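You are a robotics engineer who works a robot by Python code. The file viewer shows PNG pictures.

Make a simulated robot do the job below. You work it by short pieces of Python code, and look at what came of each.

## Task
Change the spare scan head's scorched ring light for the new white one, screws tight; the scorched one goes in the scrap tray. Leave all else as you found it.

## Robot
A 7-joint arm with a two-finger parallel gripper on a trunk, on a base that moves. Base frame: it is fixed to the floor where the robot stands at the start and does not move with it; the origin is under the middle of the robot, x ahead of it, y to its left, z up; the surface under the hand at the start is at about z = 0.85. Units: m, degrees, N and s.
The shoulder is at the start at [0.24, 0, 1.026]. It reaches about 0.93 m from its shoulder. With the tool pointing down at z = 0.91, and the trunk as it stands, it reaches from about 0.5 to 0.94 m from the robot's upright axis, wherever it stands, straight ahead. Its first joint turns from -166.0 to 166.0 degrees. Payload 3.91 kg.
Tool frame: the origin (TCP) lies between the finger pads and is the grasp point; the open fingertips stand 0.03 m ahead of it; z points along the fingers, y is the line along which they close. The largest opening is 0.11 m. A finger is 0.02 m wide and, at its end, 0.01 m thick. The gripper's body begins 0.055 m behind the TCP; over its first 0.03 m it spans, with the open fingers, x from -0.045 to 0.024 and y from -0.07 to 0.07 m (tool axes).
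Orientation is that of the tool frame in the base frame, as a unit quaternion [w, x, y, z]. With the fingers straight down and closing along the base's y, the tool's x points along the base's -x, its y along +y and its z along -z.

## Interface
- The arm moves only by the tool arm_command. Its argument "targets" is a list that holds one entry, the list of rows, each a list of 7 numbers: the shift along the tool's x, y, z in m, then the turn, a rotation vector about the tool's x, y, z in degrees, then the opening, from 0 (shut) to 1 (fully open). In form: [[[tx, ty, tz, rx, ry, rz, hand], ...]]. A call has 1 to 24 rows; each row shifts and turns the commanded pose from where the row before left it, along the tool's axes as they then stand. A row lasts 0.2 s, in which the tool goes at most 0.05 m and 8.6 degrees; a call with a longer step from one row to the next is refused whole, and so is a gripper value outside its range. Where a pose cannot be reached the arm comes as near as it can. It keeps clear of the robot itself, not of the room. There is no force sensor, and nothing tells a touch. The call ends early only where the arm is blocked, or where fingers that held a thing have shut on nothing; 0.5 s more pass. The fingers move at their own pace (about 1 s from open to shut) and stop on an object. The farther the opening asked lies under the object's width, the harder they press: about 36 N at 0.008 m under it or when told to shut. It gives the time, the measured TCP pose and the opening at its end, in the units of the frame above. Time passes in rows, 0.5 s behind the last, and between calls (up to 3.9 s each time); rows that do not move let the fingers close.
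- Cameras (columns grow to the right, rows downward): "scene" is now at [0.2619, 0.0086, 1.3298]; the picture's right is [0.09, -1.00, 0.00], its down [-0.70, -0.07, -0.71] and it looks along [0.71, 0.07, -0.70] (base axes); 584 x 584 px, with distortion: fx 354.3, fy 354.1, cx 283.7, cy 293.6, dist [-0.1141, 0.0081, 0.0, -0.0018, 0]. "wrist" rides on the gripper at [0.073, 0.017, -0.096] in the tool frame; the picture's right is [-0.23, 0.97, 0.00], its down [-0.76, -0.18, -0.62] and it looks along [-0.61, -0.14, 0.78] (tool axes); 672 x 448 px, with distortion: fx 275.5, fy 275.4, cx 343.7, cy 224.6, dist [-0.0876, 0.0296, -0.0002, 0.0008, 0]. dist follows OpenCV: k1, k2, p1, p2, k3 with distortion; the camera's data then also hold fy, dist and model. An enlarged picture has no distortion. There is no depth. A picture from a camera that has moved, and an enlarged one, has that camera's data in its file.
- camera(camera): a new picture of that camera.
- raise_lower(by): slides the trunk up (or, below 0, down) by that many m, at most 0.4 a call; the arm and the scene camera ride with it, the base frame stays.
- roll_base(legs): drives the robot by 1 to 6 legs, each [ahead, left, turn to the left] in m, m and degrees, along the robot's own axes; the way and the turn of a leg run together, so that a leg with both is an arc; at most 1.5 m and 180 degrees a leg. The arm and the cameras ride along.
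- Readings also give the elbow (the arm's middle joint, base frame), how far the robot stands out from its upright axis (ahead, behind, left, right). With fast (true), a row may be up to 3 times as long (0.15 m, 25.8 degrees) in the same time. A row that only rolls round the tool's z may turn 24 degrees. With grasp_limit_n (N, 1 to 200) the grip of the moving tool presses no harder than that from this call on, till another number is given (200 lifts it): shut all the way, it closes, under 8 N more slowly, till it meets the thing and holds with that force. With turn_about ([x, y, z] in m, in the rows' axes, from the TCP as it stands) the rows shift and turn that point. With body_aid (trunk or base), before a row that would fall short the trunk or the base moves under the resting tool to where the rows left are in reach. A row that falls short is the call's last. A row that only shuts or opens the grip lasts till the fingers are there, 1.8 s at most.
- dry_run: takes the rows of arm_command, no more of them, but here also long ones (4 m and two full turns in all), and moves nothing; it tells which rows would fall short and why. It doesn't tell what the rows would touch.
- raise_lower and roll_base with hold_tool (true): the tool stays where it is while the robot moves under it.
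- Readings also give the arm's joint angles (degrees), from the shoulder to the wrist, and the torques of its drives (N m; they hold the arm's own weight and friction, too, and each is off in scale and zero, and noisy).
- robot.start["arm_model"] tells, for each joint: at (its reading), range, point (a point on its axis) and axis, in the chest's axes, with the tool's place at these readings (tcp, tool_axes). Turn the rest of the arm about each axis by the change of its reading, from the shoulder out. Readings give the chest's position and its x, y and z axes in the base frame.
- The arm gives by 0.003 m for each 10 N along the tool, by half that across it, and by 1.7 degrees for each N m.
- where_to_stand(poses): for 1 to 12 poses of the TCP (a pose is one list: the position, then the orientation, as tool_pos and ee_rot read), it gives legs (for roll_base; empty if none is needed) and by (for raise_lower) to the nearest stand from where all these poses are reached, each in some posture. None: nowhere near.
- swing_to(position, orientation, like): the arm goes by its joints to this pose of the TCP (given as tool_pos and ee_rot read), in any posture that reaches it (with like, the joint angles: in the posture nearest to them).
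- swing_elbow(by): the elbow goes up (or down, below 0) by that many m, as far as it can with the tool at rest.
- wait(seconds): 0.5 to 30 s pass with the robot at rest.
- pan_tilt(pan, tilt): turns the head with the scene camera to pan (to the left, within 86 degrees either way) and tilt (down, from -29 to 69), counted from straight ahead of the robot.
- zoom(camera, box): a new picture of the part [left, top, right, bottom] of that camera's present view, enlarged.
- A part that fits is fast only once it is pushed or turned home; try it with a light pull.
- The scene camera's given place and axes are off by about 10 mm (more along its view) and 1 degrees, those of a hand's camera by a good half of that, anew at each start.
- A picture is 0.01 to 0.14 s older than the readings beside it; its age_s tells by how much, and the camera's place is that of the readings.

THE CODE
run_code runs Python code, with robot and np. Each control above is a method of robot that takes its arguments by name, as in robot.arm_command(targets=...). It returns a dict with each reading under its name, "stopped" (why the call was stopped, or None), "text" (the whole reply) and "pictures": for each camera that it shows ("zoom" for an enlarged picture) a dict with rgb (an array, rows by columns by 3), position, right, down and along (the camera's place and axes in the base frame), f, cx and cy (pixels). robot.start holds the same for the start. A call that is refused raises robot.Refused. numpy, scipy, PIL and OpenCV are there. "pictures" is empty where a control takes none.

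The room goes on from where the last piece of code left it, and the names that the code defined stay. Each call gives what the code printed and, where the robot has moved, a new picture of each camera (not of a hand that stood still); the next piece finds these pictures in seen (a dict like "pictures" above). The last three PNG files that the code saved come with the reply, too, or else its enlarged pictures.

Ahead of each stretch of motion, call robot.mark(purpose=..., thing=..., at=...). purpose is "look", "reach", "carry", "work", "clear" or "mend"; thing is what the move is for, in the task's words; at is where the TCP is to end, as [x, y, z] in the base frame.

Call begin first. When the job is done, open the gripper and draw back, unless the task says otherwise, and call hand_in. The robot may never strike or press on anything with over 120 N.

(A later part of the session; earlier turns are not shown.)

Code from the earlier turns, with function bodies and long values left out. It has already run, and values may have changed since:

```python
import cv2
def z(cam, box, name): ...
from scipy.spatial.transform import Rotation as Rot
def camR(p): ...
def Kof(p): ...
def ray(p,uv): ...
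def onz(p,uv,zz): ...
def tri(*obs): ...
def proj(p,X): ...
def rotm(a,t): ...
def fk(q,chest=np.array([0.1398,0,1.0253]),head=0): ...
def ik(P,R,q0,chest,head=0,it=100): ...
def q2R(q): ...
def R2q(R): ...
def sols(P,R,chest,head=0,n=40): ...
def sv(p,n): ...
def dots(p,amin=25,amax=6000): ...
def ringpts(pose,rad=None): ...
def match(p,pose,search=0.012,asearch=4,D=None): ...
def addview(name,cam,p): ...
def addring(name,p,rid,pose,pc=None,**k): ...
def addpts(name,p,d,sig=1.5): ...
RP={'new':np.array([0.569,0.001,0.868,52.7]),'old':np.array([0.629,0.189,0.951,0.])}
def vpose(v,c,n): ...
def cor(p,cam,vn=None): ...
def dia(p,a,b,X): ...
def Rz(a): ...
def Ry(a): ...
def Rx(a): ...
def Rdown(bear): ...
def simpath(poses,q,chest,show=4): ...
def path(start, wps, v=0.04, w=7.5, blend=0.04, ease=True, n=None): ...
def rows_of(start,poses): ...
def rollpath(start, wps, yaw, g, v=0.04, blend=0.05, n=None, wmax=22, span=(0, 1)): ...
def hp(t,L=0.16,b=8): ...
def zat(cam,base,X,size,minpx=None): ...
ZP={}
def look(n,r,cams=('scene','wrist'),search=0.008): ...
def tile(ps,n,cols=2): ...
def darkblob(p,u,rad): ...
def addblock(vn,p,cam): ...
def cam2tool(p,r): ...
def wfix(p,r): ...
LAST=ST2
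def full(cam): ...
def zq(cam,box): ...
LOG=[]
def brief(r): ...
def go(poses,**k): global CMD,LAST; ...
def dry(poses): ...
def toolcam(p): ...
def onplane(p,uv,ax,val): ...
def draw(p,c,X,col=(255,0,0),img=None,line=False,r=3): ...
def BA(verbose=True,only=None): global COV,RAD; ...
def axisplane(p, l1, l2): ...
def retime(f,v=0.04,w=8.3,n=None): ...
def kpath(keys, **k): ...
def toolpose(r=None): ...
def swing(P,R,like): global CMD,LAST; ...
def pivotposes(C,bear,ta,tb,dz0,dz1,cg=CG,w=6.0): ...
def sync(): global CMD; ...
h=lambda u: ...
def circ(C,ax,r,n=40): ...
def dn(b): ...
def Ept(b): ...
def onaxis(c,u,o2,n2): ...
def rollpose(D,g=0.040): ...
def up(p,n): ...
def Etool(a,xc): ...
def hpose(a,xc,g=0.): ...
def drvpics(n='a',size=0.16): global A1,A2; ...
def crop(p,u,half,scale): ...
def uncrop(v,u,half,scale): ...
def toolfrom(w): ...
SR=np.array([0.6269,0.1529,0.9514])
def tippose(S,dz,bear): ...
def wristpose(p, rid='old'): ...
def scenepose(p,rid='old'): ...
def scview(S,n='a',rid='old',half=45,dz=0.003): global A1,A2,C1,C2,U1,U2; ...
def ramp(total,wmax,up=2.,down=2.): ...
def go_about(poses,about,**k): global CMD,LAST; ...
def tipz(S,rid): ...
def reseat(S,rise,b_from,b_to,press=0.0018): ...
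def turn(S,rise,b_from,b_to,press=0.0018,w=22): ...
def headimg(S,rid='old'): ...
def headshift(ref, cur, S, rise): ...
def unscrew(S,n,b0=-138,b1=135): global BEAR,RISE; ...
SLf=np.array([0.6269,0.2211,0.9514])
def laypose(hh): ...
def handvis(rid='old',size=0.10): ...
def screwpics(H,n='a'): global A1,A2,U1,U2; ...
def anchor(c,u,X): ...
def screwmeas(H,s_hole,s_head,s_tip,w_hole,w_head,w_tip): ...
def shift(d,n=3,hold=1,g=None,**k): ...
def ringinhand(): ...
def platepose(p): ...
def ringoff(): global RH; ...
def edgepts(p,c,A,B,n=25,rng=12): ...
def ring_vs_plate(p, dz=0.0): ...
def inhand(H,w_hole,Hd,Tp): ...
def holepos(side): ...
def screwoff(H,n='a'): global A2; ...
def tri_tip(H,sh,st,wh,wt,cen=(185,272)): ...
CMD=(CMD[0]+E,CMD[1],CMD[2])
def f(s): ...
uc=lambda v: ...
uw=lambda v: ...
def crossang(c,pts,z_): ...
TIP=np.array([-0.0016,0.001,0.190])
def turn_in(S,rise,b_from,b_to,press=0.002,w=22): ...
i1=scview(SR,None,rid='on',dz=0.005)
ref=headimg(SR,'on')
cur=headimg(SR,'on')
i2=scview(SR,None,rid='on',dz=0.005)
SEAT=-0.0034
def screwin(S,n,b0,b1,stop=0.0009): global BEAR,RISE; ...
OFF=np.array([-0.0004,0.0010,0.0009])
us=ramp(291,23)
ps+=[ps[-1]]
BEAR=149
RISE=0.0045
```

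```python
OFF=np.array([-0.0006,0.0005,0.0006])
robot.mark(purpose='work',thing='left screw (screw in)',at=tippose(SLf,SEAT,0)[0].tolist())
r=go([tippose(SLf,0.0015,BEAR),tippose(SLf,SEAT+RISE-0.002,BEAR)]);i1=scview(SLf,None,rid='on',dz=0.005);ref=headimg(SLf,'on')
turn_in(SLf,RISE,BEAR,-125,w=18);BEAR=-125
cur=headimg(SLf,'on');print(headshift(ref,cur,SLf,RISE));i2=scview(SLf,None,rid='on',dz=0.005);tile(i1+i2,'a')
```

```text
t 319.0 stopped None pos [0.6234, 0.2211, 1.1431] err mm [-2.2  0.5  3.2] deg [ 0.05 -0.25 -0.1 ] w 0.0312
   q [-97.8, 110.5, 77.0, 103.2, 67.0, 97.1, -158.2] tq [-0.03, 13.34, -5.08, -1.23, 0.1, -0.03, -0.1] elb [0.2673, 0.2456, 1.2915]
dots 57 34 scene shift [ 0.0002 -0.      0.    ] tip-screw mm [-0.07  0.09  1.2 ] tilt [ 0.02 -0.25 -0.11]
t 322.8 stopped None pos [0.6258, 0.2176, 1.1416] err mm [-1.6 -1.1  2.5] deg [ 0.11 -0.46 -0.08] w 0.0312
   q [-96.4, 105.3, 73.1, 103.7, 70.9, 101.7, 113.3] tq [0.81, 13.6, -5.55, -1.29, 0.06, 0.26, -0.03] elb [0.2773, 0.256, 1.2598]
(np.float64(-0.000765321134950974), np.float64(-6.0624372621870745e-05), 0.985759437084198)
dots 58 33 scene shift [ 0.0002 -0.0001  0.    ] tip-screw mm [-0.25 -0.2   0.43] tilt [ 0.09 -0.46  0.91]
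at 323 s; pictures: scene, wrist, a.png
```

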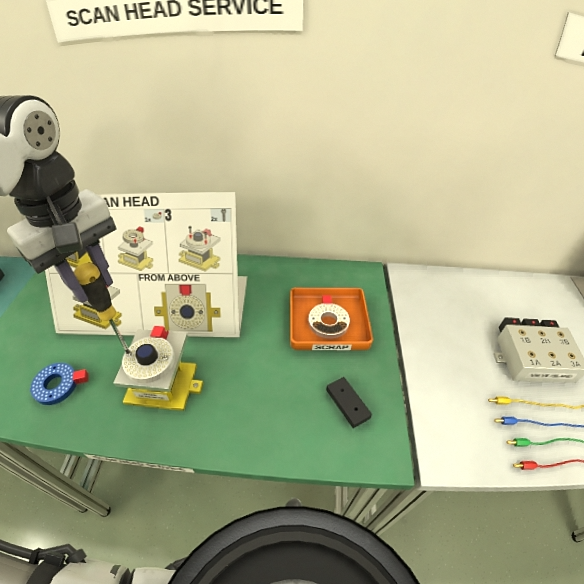

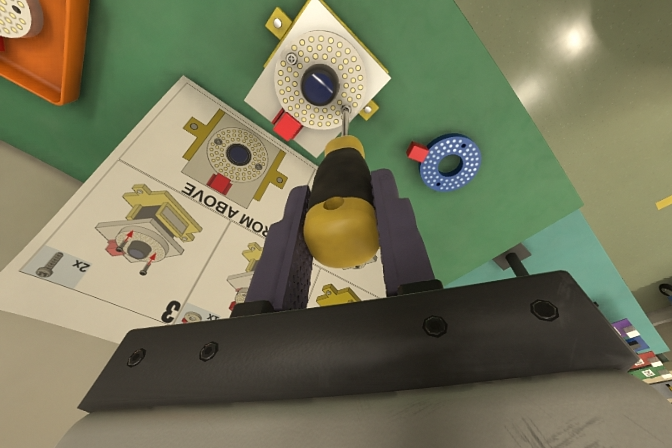

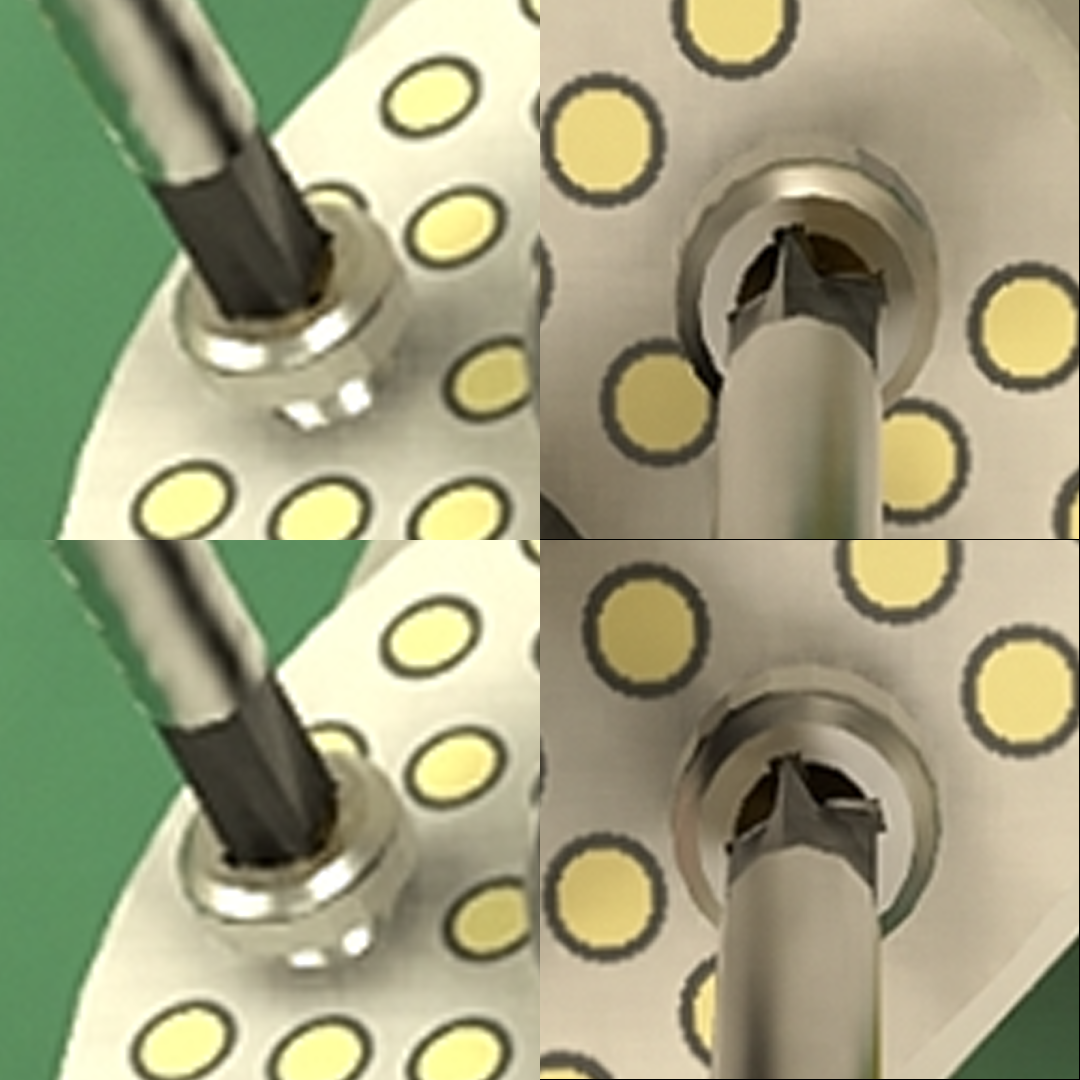

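```python
RISE=0.0039;OFF=np.array([-0.0009,0.0005,0.0006])
screwin(SLf,4,149,-125)
```

```text
t 326.7 stopped None pos [0.6229, 0.2193, 1.1411] err mm [-3.  -1.3  1.2] deg [ 0.21 -0.53 -0.32] w 0.0312
   q [-98.5, 111.5, 77.5, 104.0, 66.4, 95.6, -157.8] tq [-0.1, 13.29, -5.68, -1.7, -0.12, 0.21, -0.05] elb [0.2646, 0.2445, 1.2959]
t 330.0 stopped None pos [0.6269, 0.2176, 1.1412] err mm [-0.8 -1.1  2.3] deg [ 0.47 -0.4  -0.08] w 0.0312
   q [-96.5, 106.3, 73.9, 103.8, 70.4, 100.9, 113.4] tq [0.25, 14.94, -5.54, -2.21, -0.17, 0.08, -0.02] elb [0.2774, 0.2553, 1.2654]
>>> rise 3.1 step -0.8 side 0.0 score 0.99
dots 57 33 scene shift [0.0001 0.0001 0.    ] tip-screw mm [-0.28 -0.26 -0.15] tilt [ 0.41 -0.25  0.06]
t 334.0 stopped None pos [0.6241, 0.2196, 1.1424] err mm [-1.8 -1.   3.3] deg [ 0.43 -0.59 -0.32] w 0.0312
   q [-98.3, 111.3, 77.5, 103.9, 66.6, 95.9, -158.0] tq [0.25, 13.22, -6.26, -1.71, 0.01, 0.18, -0.01] elb [0.2654, 0.2428, 1.2904]
t 337.2 stopped None pos [0.6249, 0.2184, 1.1398] err mm [-2.8 -0.3  1.7] deg [ 0.57 -0.35 -0.33] w 0.0312
   q [-96.6, 106.4, 74.0, 104.1, 70.5, 100.6, 113.7] tq [0.48, 13.64, -6.31, -1.38, -0.38, -0.08, -0.02] elb [0.2722, 0.2524, 1.2654]
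>>> rise 2.37 step -0.73 side -0.02 score 0.99
dots 58 33 scene shift [ 0.0003 -0.      0.    ] tip-screw mm [-0.28 -0.18 -1.29] tilt [ 0.37 -0.43  0.21]
t 341.2 stopped None pos [0.6245, 0.2187, 1.141] err mm [-1.4 -1.9  2.6] deg [ 0.22 -0.06 -0.21] w 0.0312
   q [-98.0, 111.0, 77.5, 103.7, 66.8, 96.3, -158.0] tq [0.6, 13.56, -5.82, -1.65, 0.03, -0.01, -0.09] elb [0.2691, 0.2456, 1.2878]
t 344.4 stopped None pos [0.6271, 0.2181, 1.1392] err mm [-0.6 -0.6  1.8] deg [ 0.3   0.16 -0.13] w 0.0312
   q [-96.1, 106.5, 74.3, 103.4, 70.3, 100.9, 113.7] tq [0.67, 13.89, -5.46, -2.12, 0.09, -0.03, -0.09] elb [0.2792, 0.2551, 1.2655]
>>> rise 1.67 step -0.7 side 0.02 score 0.99
dots 58 33 scene shift [0.0002 0.0001 0.    ] tip-screw mm [-0.3  -0.27 -1.8 ] tilt [ 0.11 -0.01  0.9 ]
t 348.5 stopped None pos [0.6244, 0.2204, 1.1403] err mm [-1.5 -0.2  2.6] deg [ 0.41 -0.23 -0.32] w 0.0312
   q [-98.5, 112.6, 78.7, 104.0, 65.7, 94.5, -157.4] tq [0.32, 13.87, -4.84, -2.1, -0.14, 0.16, -0.03] elb [0.263, 0.2419, 1.2997]
t 351.8 stopped None pos [0.6261, 0.2187, 1.1383] err mm [-1.6 -0.   1.6] deg [ 0.06 -0.36 -0.33] w 0.0312
   q [-96.0, 104.5, 73.0, 103.6, 71.6, 102.2, 113.5] tq [0.89, 13.89, -5.02, -0.5, -0.18, -0.16, 0.02] elb [0.2765, 0.2591, 1.2525]
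>>> rise 0.91 step -0.77 side 0.04 score 0.99
dots 58 32 scene shift [0.0003 0.0001 0.    ] tip-screw mm [-0.2  -0.06 -2.78] tilt [ 0.21 -0.2  -0.06]
at 352 s; pictures: scene, wrist, a.png
```

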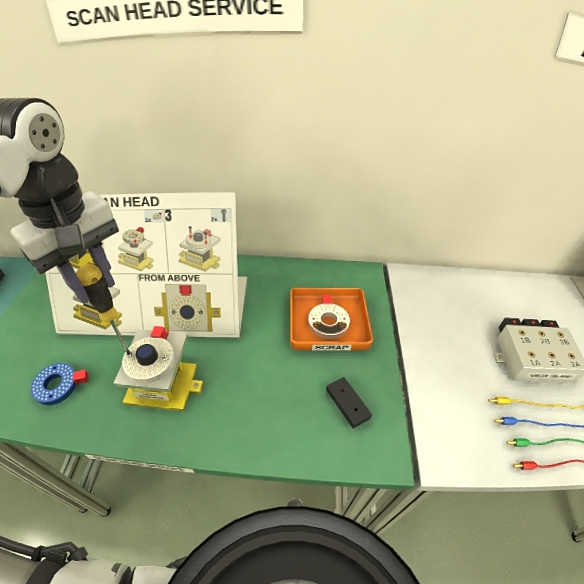

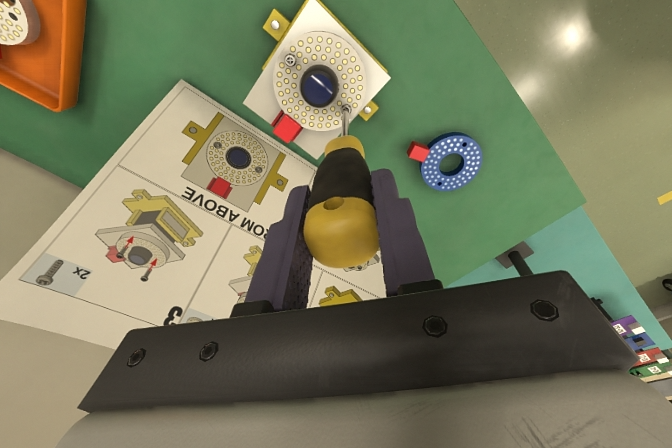

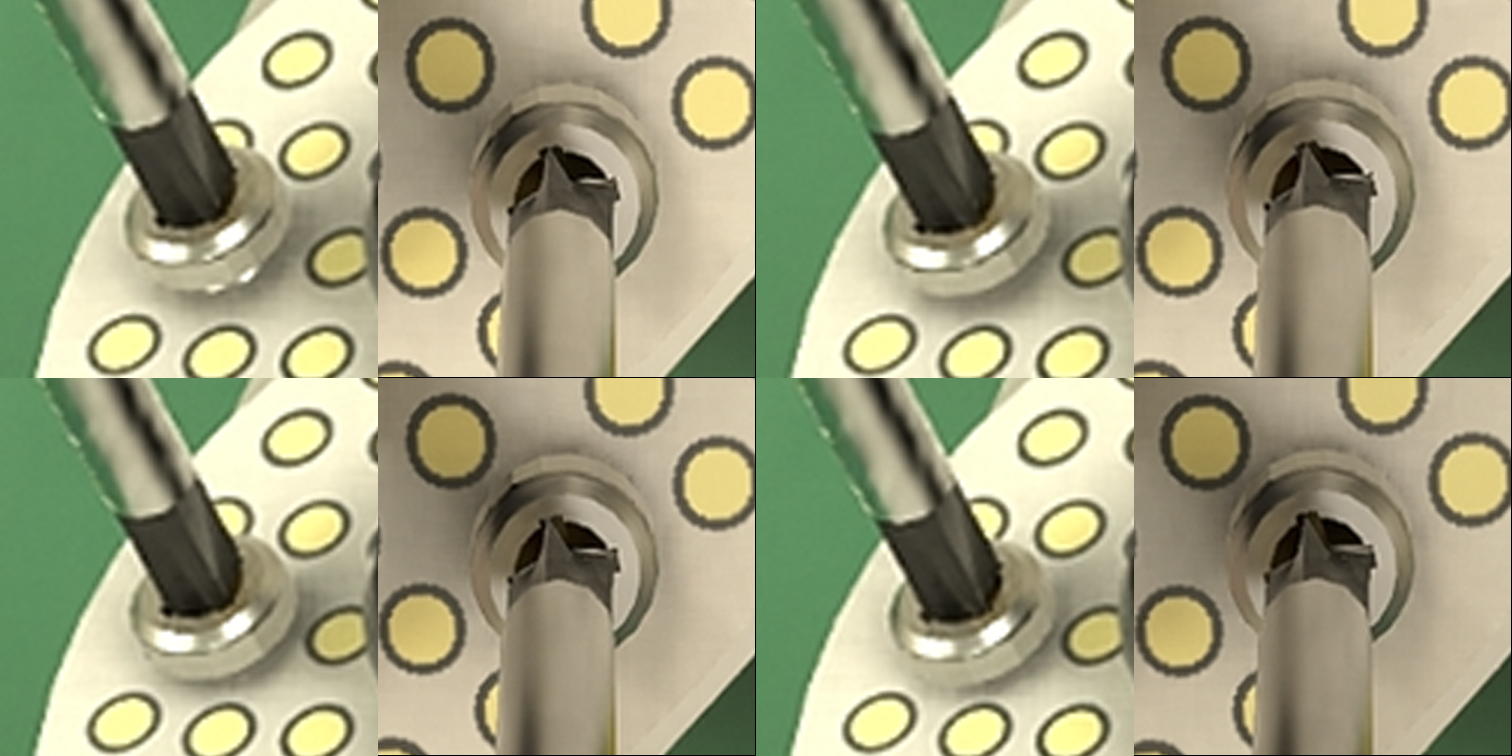

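```python
cur=headimg(SLf,'on');o=ring_vs_plate(cur[0]);RP['on']=RP['old']+[(o[0]-50.42)*1e-3,(o[1]+49.44)*1e-3,0,o[2]-0.035];cur=headimg(SLf,'on')
TIGHT=[(ZP[n_],scenepose(ZP[n_],'old')[0]) for n_ in ('S4old','S7old')]
def heights():
    cur=headimg(SLf,'on')
    for nm,S in (('left',SLf),('right',SR)): print(nm,[(np.array(headshift(t,cur,S,0))*[1e3,1e3,1]).round(2).tolist() for t in TIGHT])
heights()
HREF=zq('wrist',[280,170,392,245]);sv(HREF,'a')
```

```text
dots 58 ring from near edge, left edge (mm), yaw [ 50.74 -49.22   0.27] edge yaw 0.05
left [[0.92, -0.09, 0.65], [1.23, -0.04, 0.77]]
right [[1.12, 0.04, 0.63], [1.15, -0.03, 0.63]]
at 352 s; pictures: a.png
```

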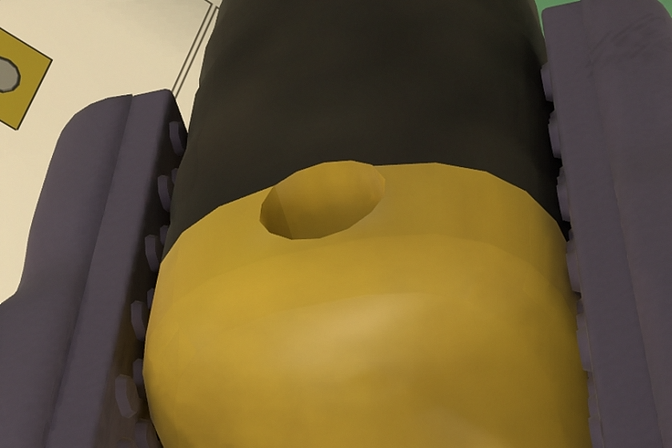

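```python
def gauge():
    p=zq('wrist',[280,170,392,245]);g=lambda a:cv2.GaussianBlur(cv2.cvtColor(a,cv2.COLOR_RGB2GRAY).astype(np.float32),(0,0),1.2)
    ed=lambda a:np.hypot(cv2.Sobel(g(a),-1,1,0),cv2.Sobel(g(a),-1,0,1))
    t=ed(HREF['rgb'])[150:250,250:400];m=cv2.matchTemplate(ed(p['rgb'])[100:300,130:520],t,cv2.TM_CCOEFF_NORMED);_,sc,_,loc=cv2.minMaxLoc(m)
    yaw=np.degrees(Rot.from_matrix(q2R(LAST['ee_rot'])@CMD[1].T).as_rotvec())[2]
    print('### bearing',BEAR,'tq7',LAST['joint torques'][6],'yaw lag',round(yaw,2),'handle twist px',loc[0]-120,loc[1]-50,'score',round(sc,2),'w',LAST['width']);return loc[0]-120,LAST['joint torques'][6],yaw
gauge()
screwin(SLf,1,149,-125,stop=0);gauge();heights()
```

```text
### bearing -125 tq7 0.02 yaw lag -0.33 handle twist px 0 0 score 1.0 w 0.0312
t 355.9 stopped None pos [0.6247, 0.2201, 1.1392] err mm [-1.2 -0.5  2.3] deg [ 0.3  -0.2  -0.58] w 0.0312
   q [-98.1, 111.5, 78.1, 103.8, 66.6, 95.5, -157.7] tq [-0.07, 12.84, -5.19, -1.33, -0.13, 0.06, 0.01] elb [0.2684, 0.2396, 1.2913]
t 359.1 stopped None pos [0.6257, 0.2172, 1.1377] err mm [-2.  -1.5  1.8] deg [ 0.57 -0.35 -0.33] w 0.0312
   q [-96.5, 105.6, 73.9, 104.4, 71.2, 100.8, 113.3] tq [0.35, 13.56, -4.49, -1.22, -0.13, -0.01, -0.03] elb [0.2733, 0.2567, 1.2629]
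>>> rise 0.25 step -0.66 side 0.06 score 0.99
dots 57 32 scene shift [-0.0003 -0.0002  0.    ] tip-screw mm [-0.38 -0.2  -3.16] tilt [ 0.36 -0.34 -0.  ]
### bearing -125 tq7 -0.03 yaw lag -0.33 handle twist px 0 0 score 1.0 w 0.0312
left [[0.25, -0.03, 0.63], [0.53, -0.02, 0.78]]
right [[1.17, -0.03, 0.66], [1.15, -0.03, 0.66]]
at 359 s; pictures: scene, wrist, a.png
```

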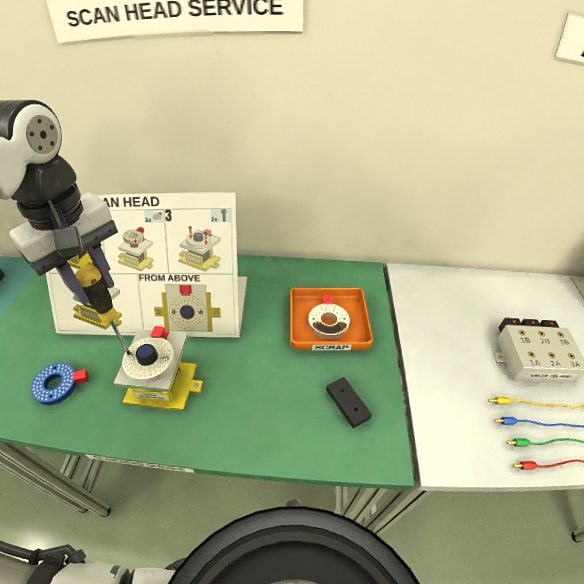

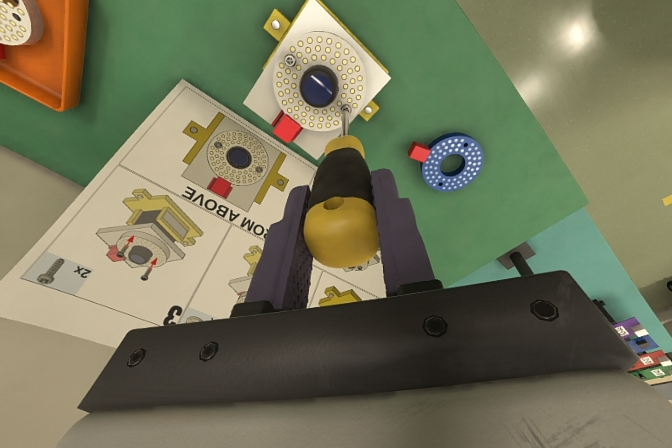

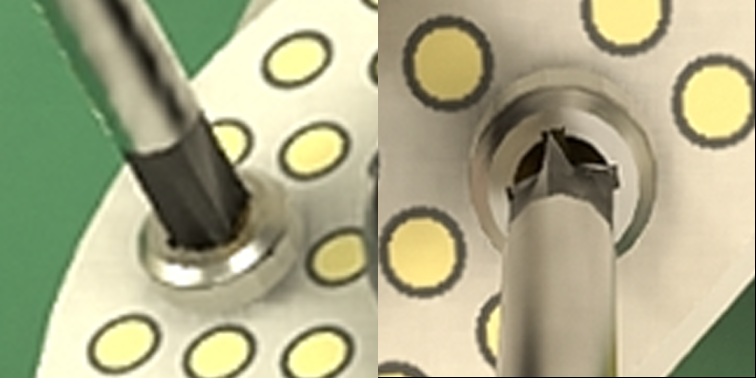

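```python
robot.mark(purpose='work',thing='left screw (tighten)',at=tippose(SLf,SEAT,0)[0].tolist())
reseat(SLf,RISE,BEAR,149,press=0.0016);BEAR=149
def snug(S,step,n,lim,press=0.0045,w=13):
    global BEAR
    ims=[]
    for k in range(n):
        ps=[]
        z_=SEAT-press
        if abs(tippose(S,z_,BEAR)[0][2]-CMD[0][2])>0.001: ps.append(tippose(S,z_,BEAR))
        m=int(np.ceil(step/w));ps+=[tippose(S,z_,BEAR-step*(i+1)/m) for i in range(m)]
        go_about(ps,TIP);BEAR-=step;tw,tq,yaw=gauge();ims+=scview(S,None,rid='on')
        if abs(tw)>=lim or abs(tq)>0.45 or abs(LAST['joint angles'][6])>150 and BEAR<0: break
    tile([cv2.resize(i,None,fx=.7,fy=.7,interpolation=cv2.INTER_AREA) for i in ims[-12:]],'a',4)
snug(SLf,25,8,2)
```

```text
t 363.3 stopped None pos [0.6244, 0.2199, 1.1371] err mm [-1.5 -0.7  1.1] deg [ 0.24 -0.42 -0.43] w 0.0312
   q [-98.4, 111.6, 78.1, 104.0, 66.4, 95.2, -157.5] tq [0.51, 12.67, -4.41, -1.69, -0.07, 0.06, -0.03] elb [0.2668, 0.2408, 1.2959]
t 364.2 stopped None pos [0.6237, 0.2208, 1.138] err mm [-2.4 -0.6  5.1] deg [-0.07 -0.61 -0.21] w 0.0312
   q [-97.8, 108.7, 76.1, 103.9, 68.5, 97.7, -133.6] tq [0.24, 10.65, -2.33, -0.67, -0.13, 0.21, -0.11] elb [0.2704, 0.2508, 1.277]
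### bearing 124 tq7 -0.11 yaw lag -0.21 handle twist px 0 0 score 0.96 w 0.0312
dots 58 34 scene shift [ 0.0002 -0.0002  0.    ] tip-screw mm [ 0.42  0.15 -3.35] tilt [ 0.11 -0.34  1.15]
t 365.0 stopped None pos [0.625, 0.2204, 1.1382] err mm [-1.6 -1.6  5.3] deg [ 0.52 -0.45 -0.33] w 0.0312
   q [-96.6, 105.5, 74.0, 103.9, 71.3, 100.9, -110.1] tq [-0.15, 10.92, -2.54, 0.33, -0.05, -0.06, -0.03] elb [0.2758, 0.2545, 1.2601]
### bearing 99 tq7 -0.03 yaw lag -0.33 handle twist px 0 0 score 0.98 w 0.0312
dots 58 32 scene shift [ 0.0002 -0.0001  0.    ] tip-screw mm [ 0.56 -0.01 -3.23] tilt [ 0.58 -0.34 -0.16]
t 365.7 stopped None pos [0.6257, 0.2215, 1.1381] err mm [-1.6 -0.9  5.2] deg [ 0.23 -0.11 -0.01] w 0.0312
   q [-96.3, 106.1, 74.6, 103.3, 70.7, 100.6, -84.8] tq [0.36, 11.31, -2.95, -0.76, 0.1, 0.02, 0.0] elb [0.2753, 0.2574, 1.2618]
### bearing 74 tq7 0.0 yaw lag -0.01 handle twist px 0 0 score 0.97 w 0.0312
dots 57 32 scene shift [ 0.0002 -0.0001  0.    ] tip-screw mm [ 0.59 -0.26 -3.42] tilt [ 0.31 -0.17  1.26]
t 366.4 stopped None pos [0.6262, 0.2214, 1.138] err mm [-1.9 -1.1  5.1] deg [ 0.41 -0.07 -0.07] w 0.0312
   q [-96.4, 106.6, 75.0, 103.2, 70.4, 100.1, -59.6] tq [0.44, 12.0, -2.33, -0.34, 0.02, 0.09, -0.04] elb [0.2765, 0.2533, 1.2676]
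### bearing 49 tq7 -0.04 yaw lag -0.07 handle twist px 0 0 score 0.95 w 0.0312
dots 58 29 scene shift [-0.0001 -0.0001  0.    ] tip-screw mm [ 0.52 -0.52 -3.51] tilt [ 0.24 -0.27  0.08]
t 367.2 stopped None pos [0.6282, 0.2219, 1.1396] err mm [-0.7 -0.3  6.7] deg [ 0.05 -0.22  0.13] w 0.0312
   q [-96.1, 105.6, 74.3, 102.9, 70.9, 101.0, -34.8] tq [0.85, 11.84, -2.07, -0.29, 0.07, -0.09, -0.01] elb [0.2755, 0.2558, 1.2624]
### bearing 24 tq7 -0.01 yaw lag 0.13 handle twist px 0 0 score 0.91 w 0.0312
dots 58 36 scene shift [-0.0002 -0.0003  0.    ] tip-screw mm [ 0.35 -0.69 -3.63] tilt [-0.05 -0.39  0.4 ]
t 368.1 stopped None pos [0.6287, 0.2198, 1.1368] err mm [-0.7 -1.8  3.9] deg [ 0.    0.   -0.38] w 0.0312
   q [-95.9, 106.3, 74.8, 102.7, 70.5, 100.7, -9.5] tq [0.42, 11.99, -2.52, -0.6, 0.06, -0.05, -0.04] elb [0.2749, 0.2532, 1.2652]
### bearing -1 tq7 -0.04 yaw lag -0.38 handle twist px 0 0 score 0.82 w 0.0312
dots 57 38 scene shift [ 0.0001 -0.0002  0.    ] tip-screw mm [ 0.13 -0.79 -3.74] tilt [ 0.07 -0.05 -0.31]
t 368.9 stopped None pos [0.6281, 0.2201, 1.1384] err mm [-1.6 -0.7  5.5] deg [ 0.11 -0.03 -0.24] w 0.0312
   q [-96.2, 106.8, 75.2, 103.1, 70.2, 99.9, 15.4] tq [0.64, 11.02, -1.7, -1.04, 0.04, 0.0, 0.05] elb [0.2776, 0.2545, 1.2672]
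### bearing -26 tq7 0.05 yaw lag -0.24 handle twist px 0 0 score 0.89 w 0.0312
dots 57 33 scene shift [ 0.0002 -0.0001  0.    ] tip-screw mm [-0.01 -0.73 -3.7 ] tilt [ 0.11 -0.11 -0.24]
t 369.9 stopped None pos [0.6272, 0.2198, 1.1369] err mm [-2.4 -0.2  4. ] deg [-0.1  -0.21 -0.08] w 0.0312
   q [-95.7, 104.1, 73.3, 103.1, 71.9, 102.3, 39.5] tq [0.6, 11.97, -2.77, 0.17, 0.08, -0.01, 0.19] elb [0.2794, 0.2579, 1.2534]
### bearing -51 tq7 0.19 yaw lag -0.08 handle twist px 0 0 score 0.9 w 0.0312
dots 57 33 scene shift [0.0002 0.     0.    ] tip-screw mm [-0.28 -0.67 -3.66] tilt [ 0.2  -0.38  0.37]
at 370 s; pictures: scene, wrist, a.png
```

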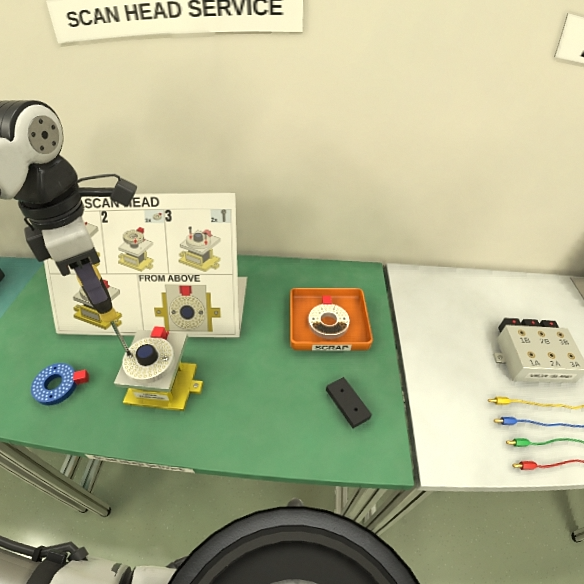

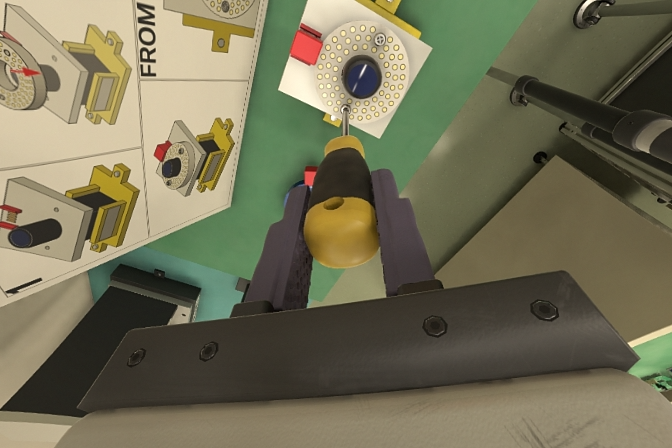

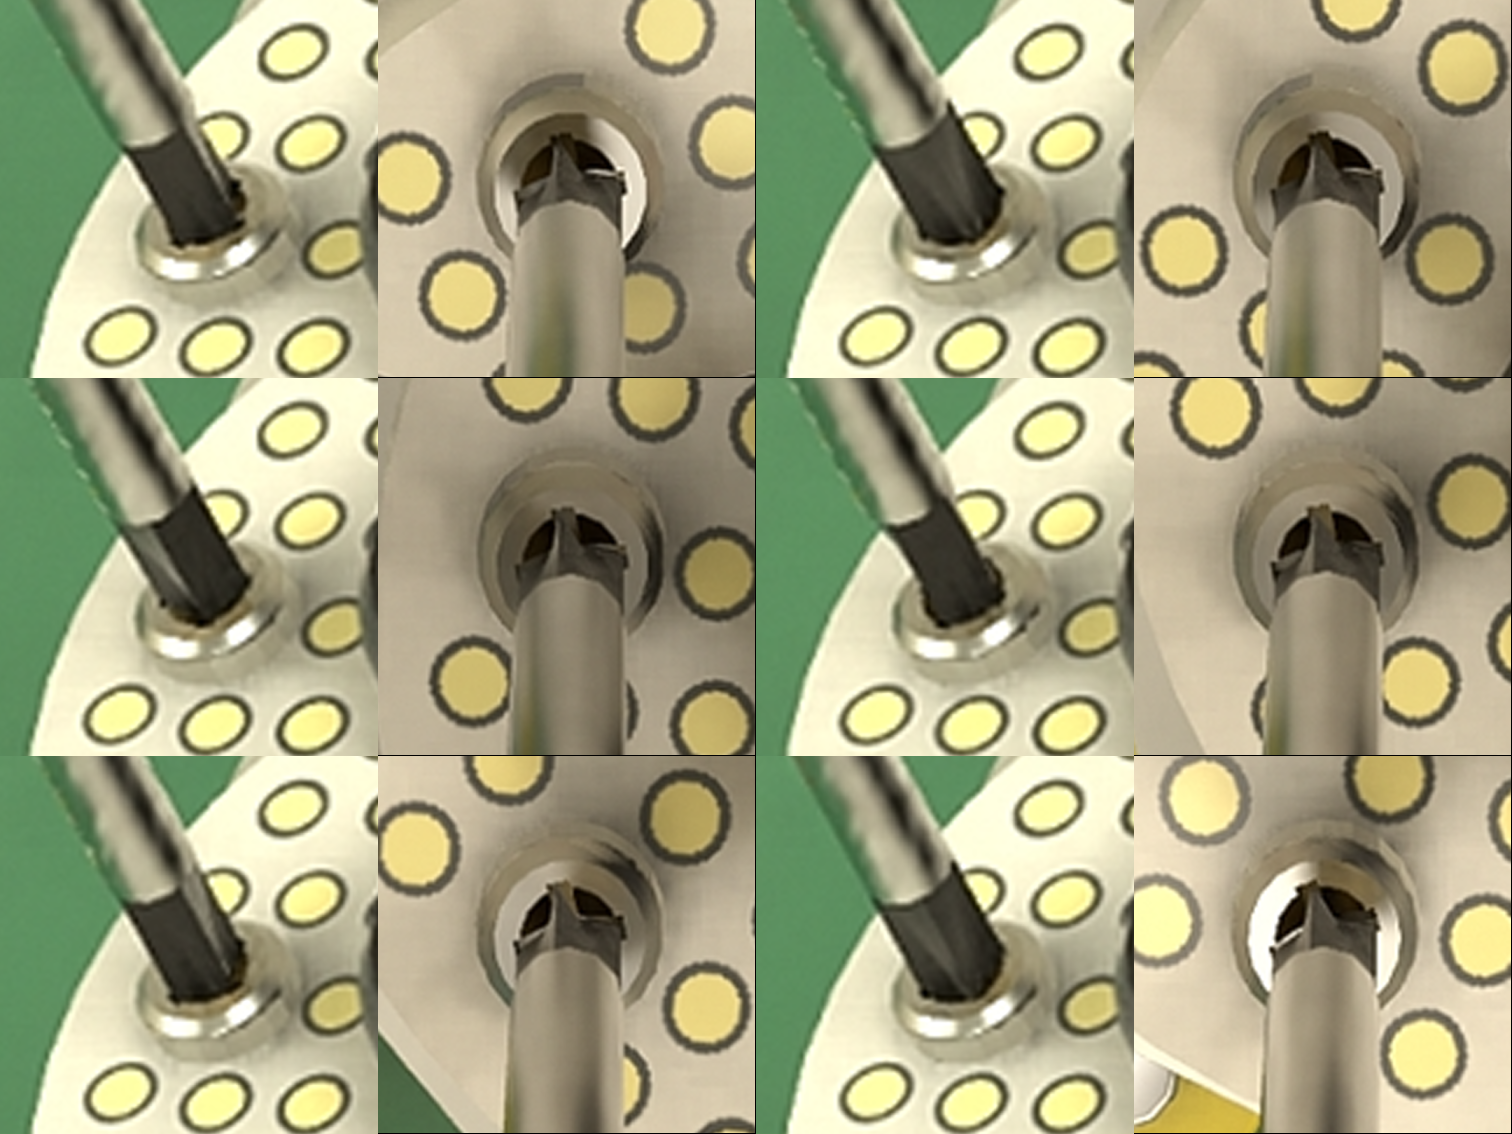

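```python
robot.mark(purpose='work',thing='left screw of the new ring light: tighten',at=[float(x) for x in tippose(SLf,SEAT-0.0045,-70)[0]])
snug(SLf,9,2,5)
```

```text
t 370.6 stopped None pos [0.6274, 0.2197, 1.1383] err mm [-2.1 -0.   5.4] deg [ 0.18 -0.37  0.16] w 0.0312
   q [-96.4, 106.5, 74.7, 103.4, 70.3, 100.2, 48.8] tq [0.39, 12.01, -3.41, -0.02, 0.12, -0.16, 0.34] elb [0.2752, 0.2539, 1.2679]
### bearing -60 tq7 0.34 yaw lag 0.16 handle twist px 0 0 score 0.9 w 0.0312
dots 58 32 scene shift [ 0.0002 -0.      0.    ] tip-screw mm [-0.34 -0.66 -3.55] tilt [ 0.18 -0.38  0.51]
t 371.2 stopped None pos [0.6271, 0.2195, 1.1383] err mm [-2.2  0.   5.4] deg [ 0.06 -0.32  0.6 ] w 0.0312
   q [-96.1, 105.5, 74.1, 103.4, 71.0, 101.1, 57.0] tq [0.22, 12.15, -3.55, -0.32, 0.18, -0.18, 0.42] elb [0.2783, 0.2553, 1.2616]
### bearing -69 tq7 0.42 yaw lag 0.6 handle twist px 0 0 score 0.88 w 0.0312
dots 58 34 scene shift [ 0.0002 -0.0003  0.    ] tip-screw mm [-0.39 -0.58 -3.59] tilt [ 0.04 -0.29  0.58]
at 371 s; pictures: scene, wrist, a.png
```

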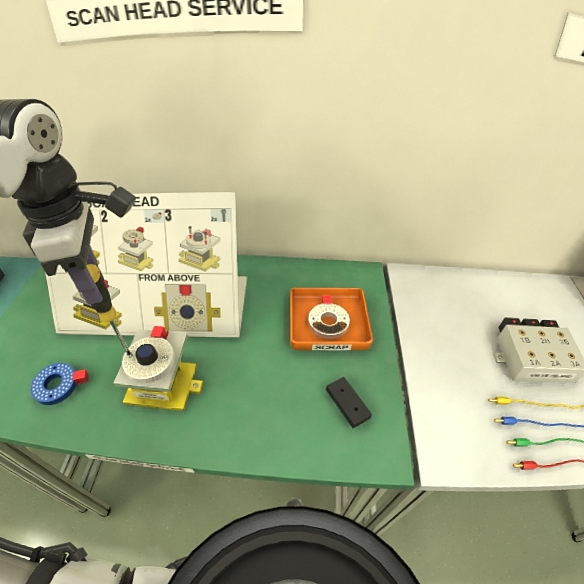

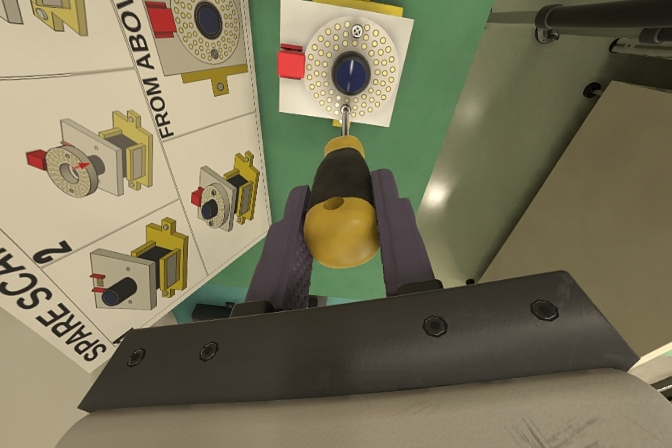

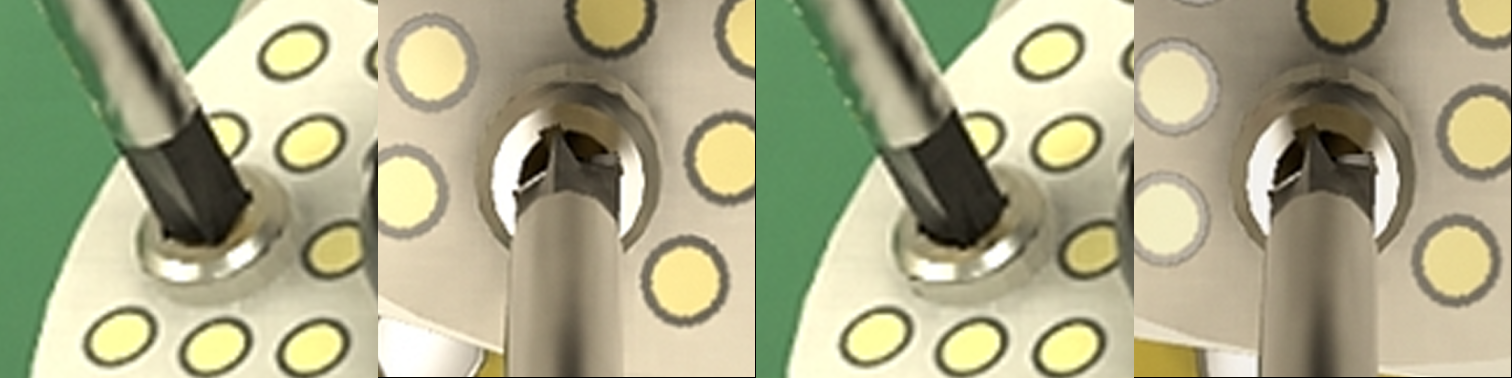

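```python
def bearing_of(R):
    best=min(np.arange(-180,180,0.5),key=lambda b:np.linalg.norm(Rdown(b)-R));return best
for i,(c,r) in enumerate(LOG):
    tip=c[0]+c[1]@TIP+OFF
    for nm,S in (('R',SR),('L',SLf)):
        if np.linalg.norm((tip-S)[:2])<0.004 and (tip-S)[2]<0.003:
            yaw=np.degrees(Rot.from_matrix(q2R(r['ee_rot'])@c[1].T).as_rotvec())[2]
            print(i,r['clock'],nm,'bear',bearing_of(c[1]),'dz',round((tip-S)[2]*1e3,1),'ez',round((r['tool_pos'][2]-c[0][2])*1e3,1),'tq7',r['joint torques'][6],'yaw',round(yaw,2))
heights()
```

```text
14 53.7 R bear -180.0 dz -2.2 ez 1.1 tq7 -0.12 yaw -0.11
15 57.0 R bear -90.0 dz -5.5 ez 3.5 tq7 -0.06 yaw -0.49
16 60.1 R bear 135.0 dz -4.0 ez 1.4 tq7 -0.04 yaw -0.43
17 64.2 R bear -138.0 dz -2.9 ez 1.5 tq7 -0.01 yaw -0.16
18 67.4 R bear 135.0 dz -2.9 ez 3.1 tq7 -0.06 yaw -0.28
19 71.3 R bear -138.0 dz -1.8 ez 1.2 tq7 0.05 yaw -0.06
20 74.5 R bear 135.0 dz -1.8 ez 2.1 tq7 -0.02 yaw -0.18
21 78.5 R bear -138.0 dz -1.0 ez 1.4 tq7 -0.07 yaw 0.09
22 81.8 R bear 135.0 dz -1.0 ez 1.8 tq7 -0.04 yaw -0.18
23 85.8 R bear -138.0 dz -0.3 ez 0.9 tq7 0.01 yaw -0.16
24 89.0 R bear 135.0 dz -0.3 ez 1.8 tq7 -0.05 yaw -0.39
25 93.0 R bear -138.0 dz 0.4 ez 2.0 tq7 -0.01 yaw -0.27
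26 96.3 R bear 135.0 dz 0.4 ez 1.1 tq7 -0.07 yaw -0.28
27 100.2 R bear -138.0 dz 1.1 ez 2.2 tq7 -0.12 yaw -0.27
28 103.4 R bear 135.0 dz 1.1 ez 1.5 tq7 -0.04 yaw -0.18
29 107.4 R bear -138.0 dz 2.0 ez 1.0 tq7 -0.01 yaw -0.06
30 110.7 R bear 135.0 dz 2.0 ez 0.5 tq7 -0.07 yaw -0.03
33 117.4 L bear -180.0 dz -2.6 ez -0.1 tq7 0.09 yaw -0.11
34 118.8 L bear -171.0 dz -5.6 ez 3.3 tq7 -0.17 yaw -0.51
35 122.7 L bear 145.0 dz -4.1 ez 3.3 tq7 -0.1 yaw -0.28
36 126.8 L bear -129.0 dz -2.6 ez 1.6 tq7 -0.06 yaw -0.18
37 130.1 L bear 145.0 dz -2.6 ez 0.9 tq7 -0.07 yaw -0.28
38 134.3 L bear -129.0 dz -1.9 ez 1.8 tq7 0.0 yaw -0.18
39 137.5 L bear 145.0 dz -1.9 ez 2.2 tq7 -0.03 yaw -0.17
40 141.6 L bear -129.0 dz -1.1 ez 1.3 tq7 0.02 yaw 0.29
41 144.8 L bear 145.0 dz -1.1 ez 2.9 tq7 -0.09 yaw 0.34
42 148.9 L bear -129.0 dz -0.4 ez 1.2 tq7 -0.04 yaw 0.08
43 152.2 L bear 145.0 dz -0.4 ez 1.2 tq7 0.01 yaw 0.2
44 156.4 L bear -129.0 dz 0.4 ez 1.8 tq7 -0.03 yaw 0.18
45 159.5 L bear 145.0 dz 0.4 ez -0.0 tq7 -0.04 yaw -0.02
46 163.4 L bear -129.0 dz 1.1 ez 2.7 tq7 -0.1 yaw 0.34
47 166.7 L bear 145.0 dz 1.1 ez 1.3 tq7 -0.05 yaw 0.2
51 179.9 R bear -90.0 dz -128.5 ez 0.6 tq7 -0.04 yaw 0.16
52 182.5 R bear -90.0 dz -161.4 ez -1.0 tq7 -0.01 yaw -0.0
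53 183.2 R bear -90.0 dz -157.9 ez 0.4 tq7 -0.02 yaw 0.16
57 192.2 L bear -90.0 dz -132.8 ez -1.0 tq7 -0.04 yaw 0.08
80 241.5 L bear -90.0 dz -137.4 ez 0.4 tq7 -0.02 yaw 0.32
81 242.5 L bear -90.0 dz -142.6 ez 3.0 tq7 -0.04 yaw 0.32
82 243.5 L bear -90.0 dz -145.4 ez 0.9 tq7 -0.16 yaw 0.32
83 244.4 L bear -90.0 dz -149.9 ez 0.7 tq7 -0.01 yaw 0.32
84 245.5 L bear -90.0 dz -160.9 ez 1.7 tq7 -0.05 yaw 0.32
85 246.3 L bear -90.0 dz -160.9 ez 1.7 tq7 -0.05 yaw 0.16
89 256.5 R bear -90.0 dz -143.0 ez 1.8 tq7 0.0 yaw 0.32
90 257.5 R bear -90.0 dz -147.2 ez 1.2 tq7 0.02 yaw 0.32
91 258.7 R bear -90.0 dz -151.4 ez 1.3 tq7 -0.03 yaw 0.32
92 259.8 R bear -90.0 dz -163.2 ez 1.3 tq7 -0.03 yaw 0.49
93 261.5 R bear -90.0 dz -128.2 ez 1.4 tq7 -0.11 yaw 0.32
100 279.8 R bear 132.5 dz -1.6 ez 4.2 tq7 0.07 yaw 0.58
101 283.6 R bear -142.0 dz -2.4 ez 3.9 tq7 0.02 yaw 0.17
102 287.7 R bear 132.0 dz -1.1 ez 0.8 tq7 0.0 yaw -0.05
103 290.9 R bear -142.0 dz -2.1 ez 3.4 tq7 -0.02 yaw 0.07
104 294.9 R bear 132.0 dz -1.9 ez 2.5 tq7 -0.06 yaw -0.05
105 298.1 R bear -142.0 dz -2.8 ez 2.0 tq7 0.01 yaw 0.17
106 302.4 R bear 132.0 dz -2.6 ez 1.2 tq7 -0.04 yaw -0.05
107 305.7 R bear -142.0 dz -3.6 ez 2.6 tq7 0.0 yaw -0.08
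108 309.8 R bear 132.0 dz -3.3 ez 2.4 tq7 -0.05 yaw -0.16
109 313.0 R bear -142.0 dz -4.3 ez 1.6 tq7 0.04 yaw 0.17
112 319.0 L bear 149.0 dz -0.9 ez 3.2 tq7 -0.1 yaw -0.1
113 322.8 L bear -125.0 dz -1.7 ez 2.5 tq7 -0.03 yaw -0.08
114 326.7 L bear 149.0 dz -0.9 ez 1.2 tq7 -0.05 yaw -0.32
115 330.0 L bear -125.0 dz -1.9 ez 2.3 tq7 -0.02 yaw -0.08
116 334.0 L bear 149.0 dz -1.7 ez 3.3 tq7 -0.01 yaw -0.32
117 337.2 L bear -125.0 dz -2.7 ez 1.7 tq7 -0.02 yaw -0.33
118 341.2 L bear 149.0 dz -2.4 ez 2.6 tq7 -0.09 yaw -0.21
119 344.4 L bear -125.0 dz -3.4 ez 1.8 tq7 -0.09 yaw -0.13
120 348.5 L bear 149.0 dz -3.1 ez 2.6 tq7 -0.03 yaw -0.32
121 351.8 L bear -125.0 dz -4.1 ez 1.6 tq7 0.02 yaw -0.33
122 355.9 L bear 149.0 dz -3.9 ez 2.3 tq7 0.01 yaw -0.58
123 359.1 L bear -125.0 dz -4.9 ez 1.8 tq7 -0.03 yaw -0.33
124 363.3 L bear 149.0 dz -4.8 ez 1.1 tq7 -0.03 yaw -0.43
125 364.2 L bear 124.0 dz -7.9 ez 5.1 tq7 -0.11 yaw -0.21
126 365.0 L bear 99.0 dz -7.9 ez 5.3 tq7 -0.03 yaw -0.33
127 365.7 L bear 74.0 dz -7.9 ez 5.2 tq7 0.0 yaw -0.01
128 366.4 L bear 49.0 dz -7.9 ez 5.1 tq7 -0.04 yaw -0.07
129 367.2 L bear 24.0 dz -7.9 ez 6.7 tq7 -0.01 yaw 0.13
130 368.1 L bear -1.0 dz -7.9 ez 3.9 tq7 -0.04 yaw -0.38
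131 368.9 L bear -26.0 dz -7.9 ez 5.5 tq7 0.05 yaw -0.24
132 369.9 L bear -51.0 dz -7.9 ez 4.0 tq7 0.19 yaw -0.08
133 370.6 L bear -60.0 dz -7.9 ez 5.4 tq7 0.34 yaw 0.16
134 371.2 L bear -69.0 dz -7.9 ez 5.4 tq7 0.42 yaw 0.6
left [[-0.29, -0.12, 0.64], [0.07, -0.02, 0.75]]
right [[1.12, 0.04, 0.65], [1.19, 0.02, 0.66]]
at 371 s; pictures: 631_zoom.png
```

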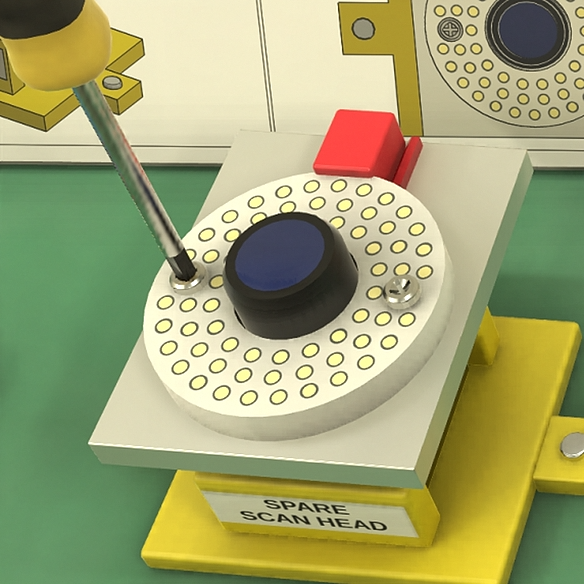

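```python
def snug2(S,step,n,lim=5,tqmax=0.62,press=0.0045,w=13):
    global BEAR
    ims=[]
    for k in range(n):
        ps=[];z_=SEAT-press
        if abs(tippose(S,z_,BEAR)[0][2]-CMD[0][2])>0.001: ps.append(tippose(S,z_,BEAR))
        m=int(np.ceil(step/w));ps+=[tippose(S,z_,BEAR-step*(i+1)/m) for i in range(m)]
        go_about(ps,TIP);BEAR-=step;tw,tq,yaw=gauge();ims+=scview(S,None,rid='on')
        if abs(tw)>=lim or abs(tq)>tqmax or abs(LAST['joint angles'][6])>150 and BEAR<0: break
    tile([cv2.resize(i,None,fx=.7,fy=.7,interpolation=cv2.INTER_AREA) for i in ims[-12:]],'a',4)
snug2(SLf,9,1)
```

```text
t 371.8 stopped None pos [0.6273, 0.2194, 1.1383] err mm [-1.8  0.2  5.4] deg [ 0.18 -0.14  0.75] w 0.0312
   q [-95.8, 104.7, 73.4, 103.4, 71.7, 102.0, 65.4] tq [0.26, 11.73, -3.23, -0.22, 0.17, -0.24, 0.49] elb [0.2778, 0.257, 1.2555]
### bearing -78 tq7 0.49 yaw lag 0.75 handle twist px 0 0 score 0.92 w 0.0312
dots 58 33 scene shift [ 0.0002 -0.0001  0.    ] tip-screw mm [-0.44 -0.48 -3.63] tilt [ 0.1  -0.16  0.89]
at 372 s; pictures: scene, wrist, a.png
```

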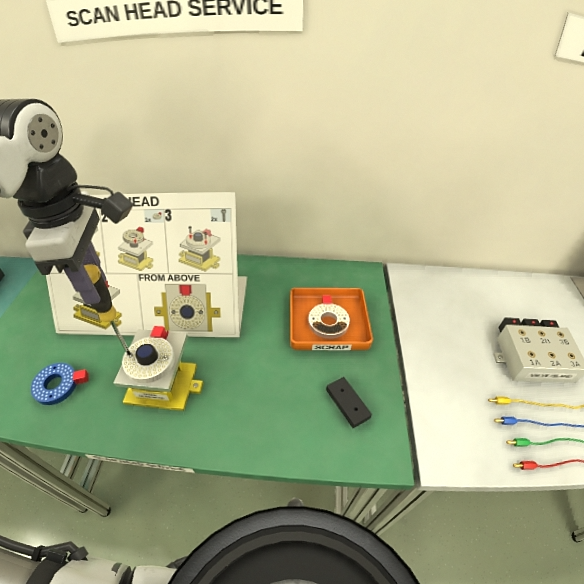

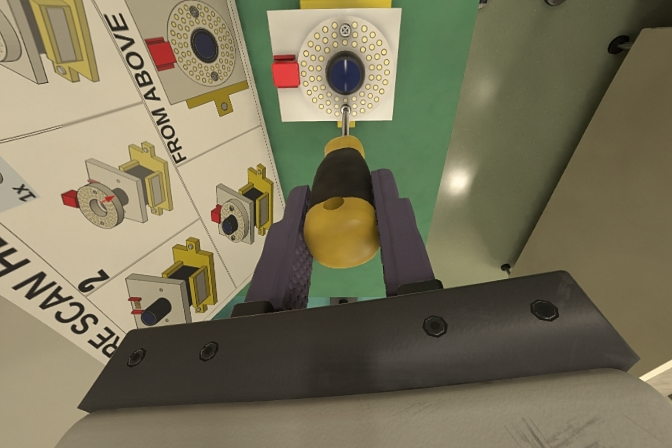

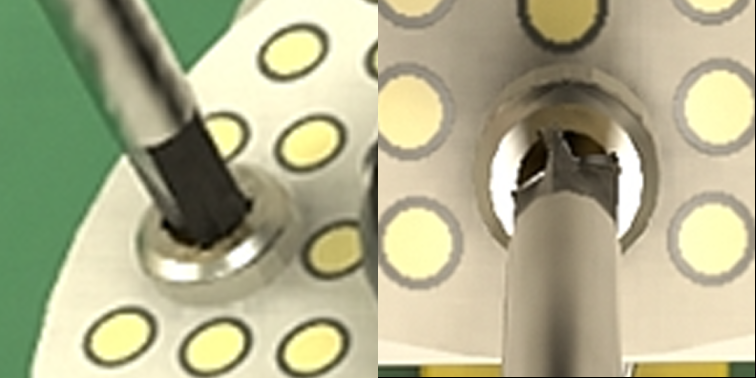

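```python
snug2(SLf,11,2,tqmax=0.66)
```

```text
t 372.3 stopped None pos [0.6259, 0.219, 1.1382] err mm [-2.9 -0.   5.3] deg [ 0.25 -0.57  0.94] w 0.0312
   q [-96.8, 106.7, 74.8, 103.9, 70.2, 99.6, 77.0] tq [0.7, 11.59, -2.51, 0.3, -0.08, 0.15, 0.65] elb [0.2742, 0.2516, 1.2661]
### bearing -89 tq7 0.65 yaw lag 0.94 handle twist px 0 0 score 0.97 w 0.0312
dots 57 34 scene shift [-0.     -0.0001  0.    ] tip-screw mm [-0.41 -0.44 -3.66] tilt [ 0.16 -0.63  1.26]
t 372.9 stopped None pos [0.6267, 0.2181, 1.1379] err mm [-1.8 -0.8  5. ] deg [ 0.31 -0.19  1.4 ] w 0.0312
   q [-96.1, 105.7, 74.1, 103.6, 70.9, 101.0, 87.1] tq [0.91, 11.71, -3.13, -0.43, -0.19, 0.33, 0.7] elb [0.2758, 0.257, 1.2593]
### bearing -100 tq7 0.7 yaw lag 1.4 handle twist px 0 0 score 0.96 w 0.0312
dots 58 33 scene shift [ 0.0002 -0.0001  0.    ] tip-screw mm [-0.43 -0.28 -3.8 ] tilt [ 0.19 -0.44  2.57]
at 373 s; pictures: scene, wrist, a.png
```

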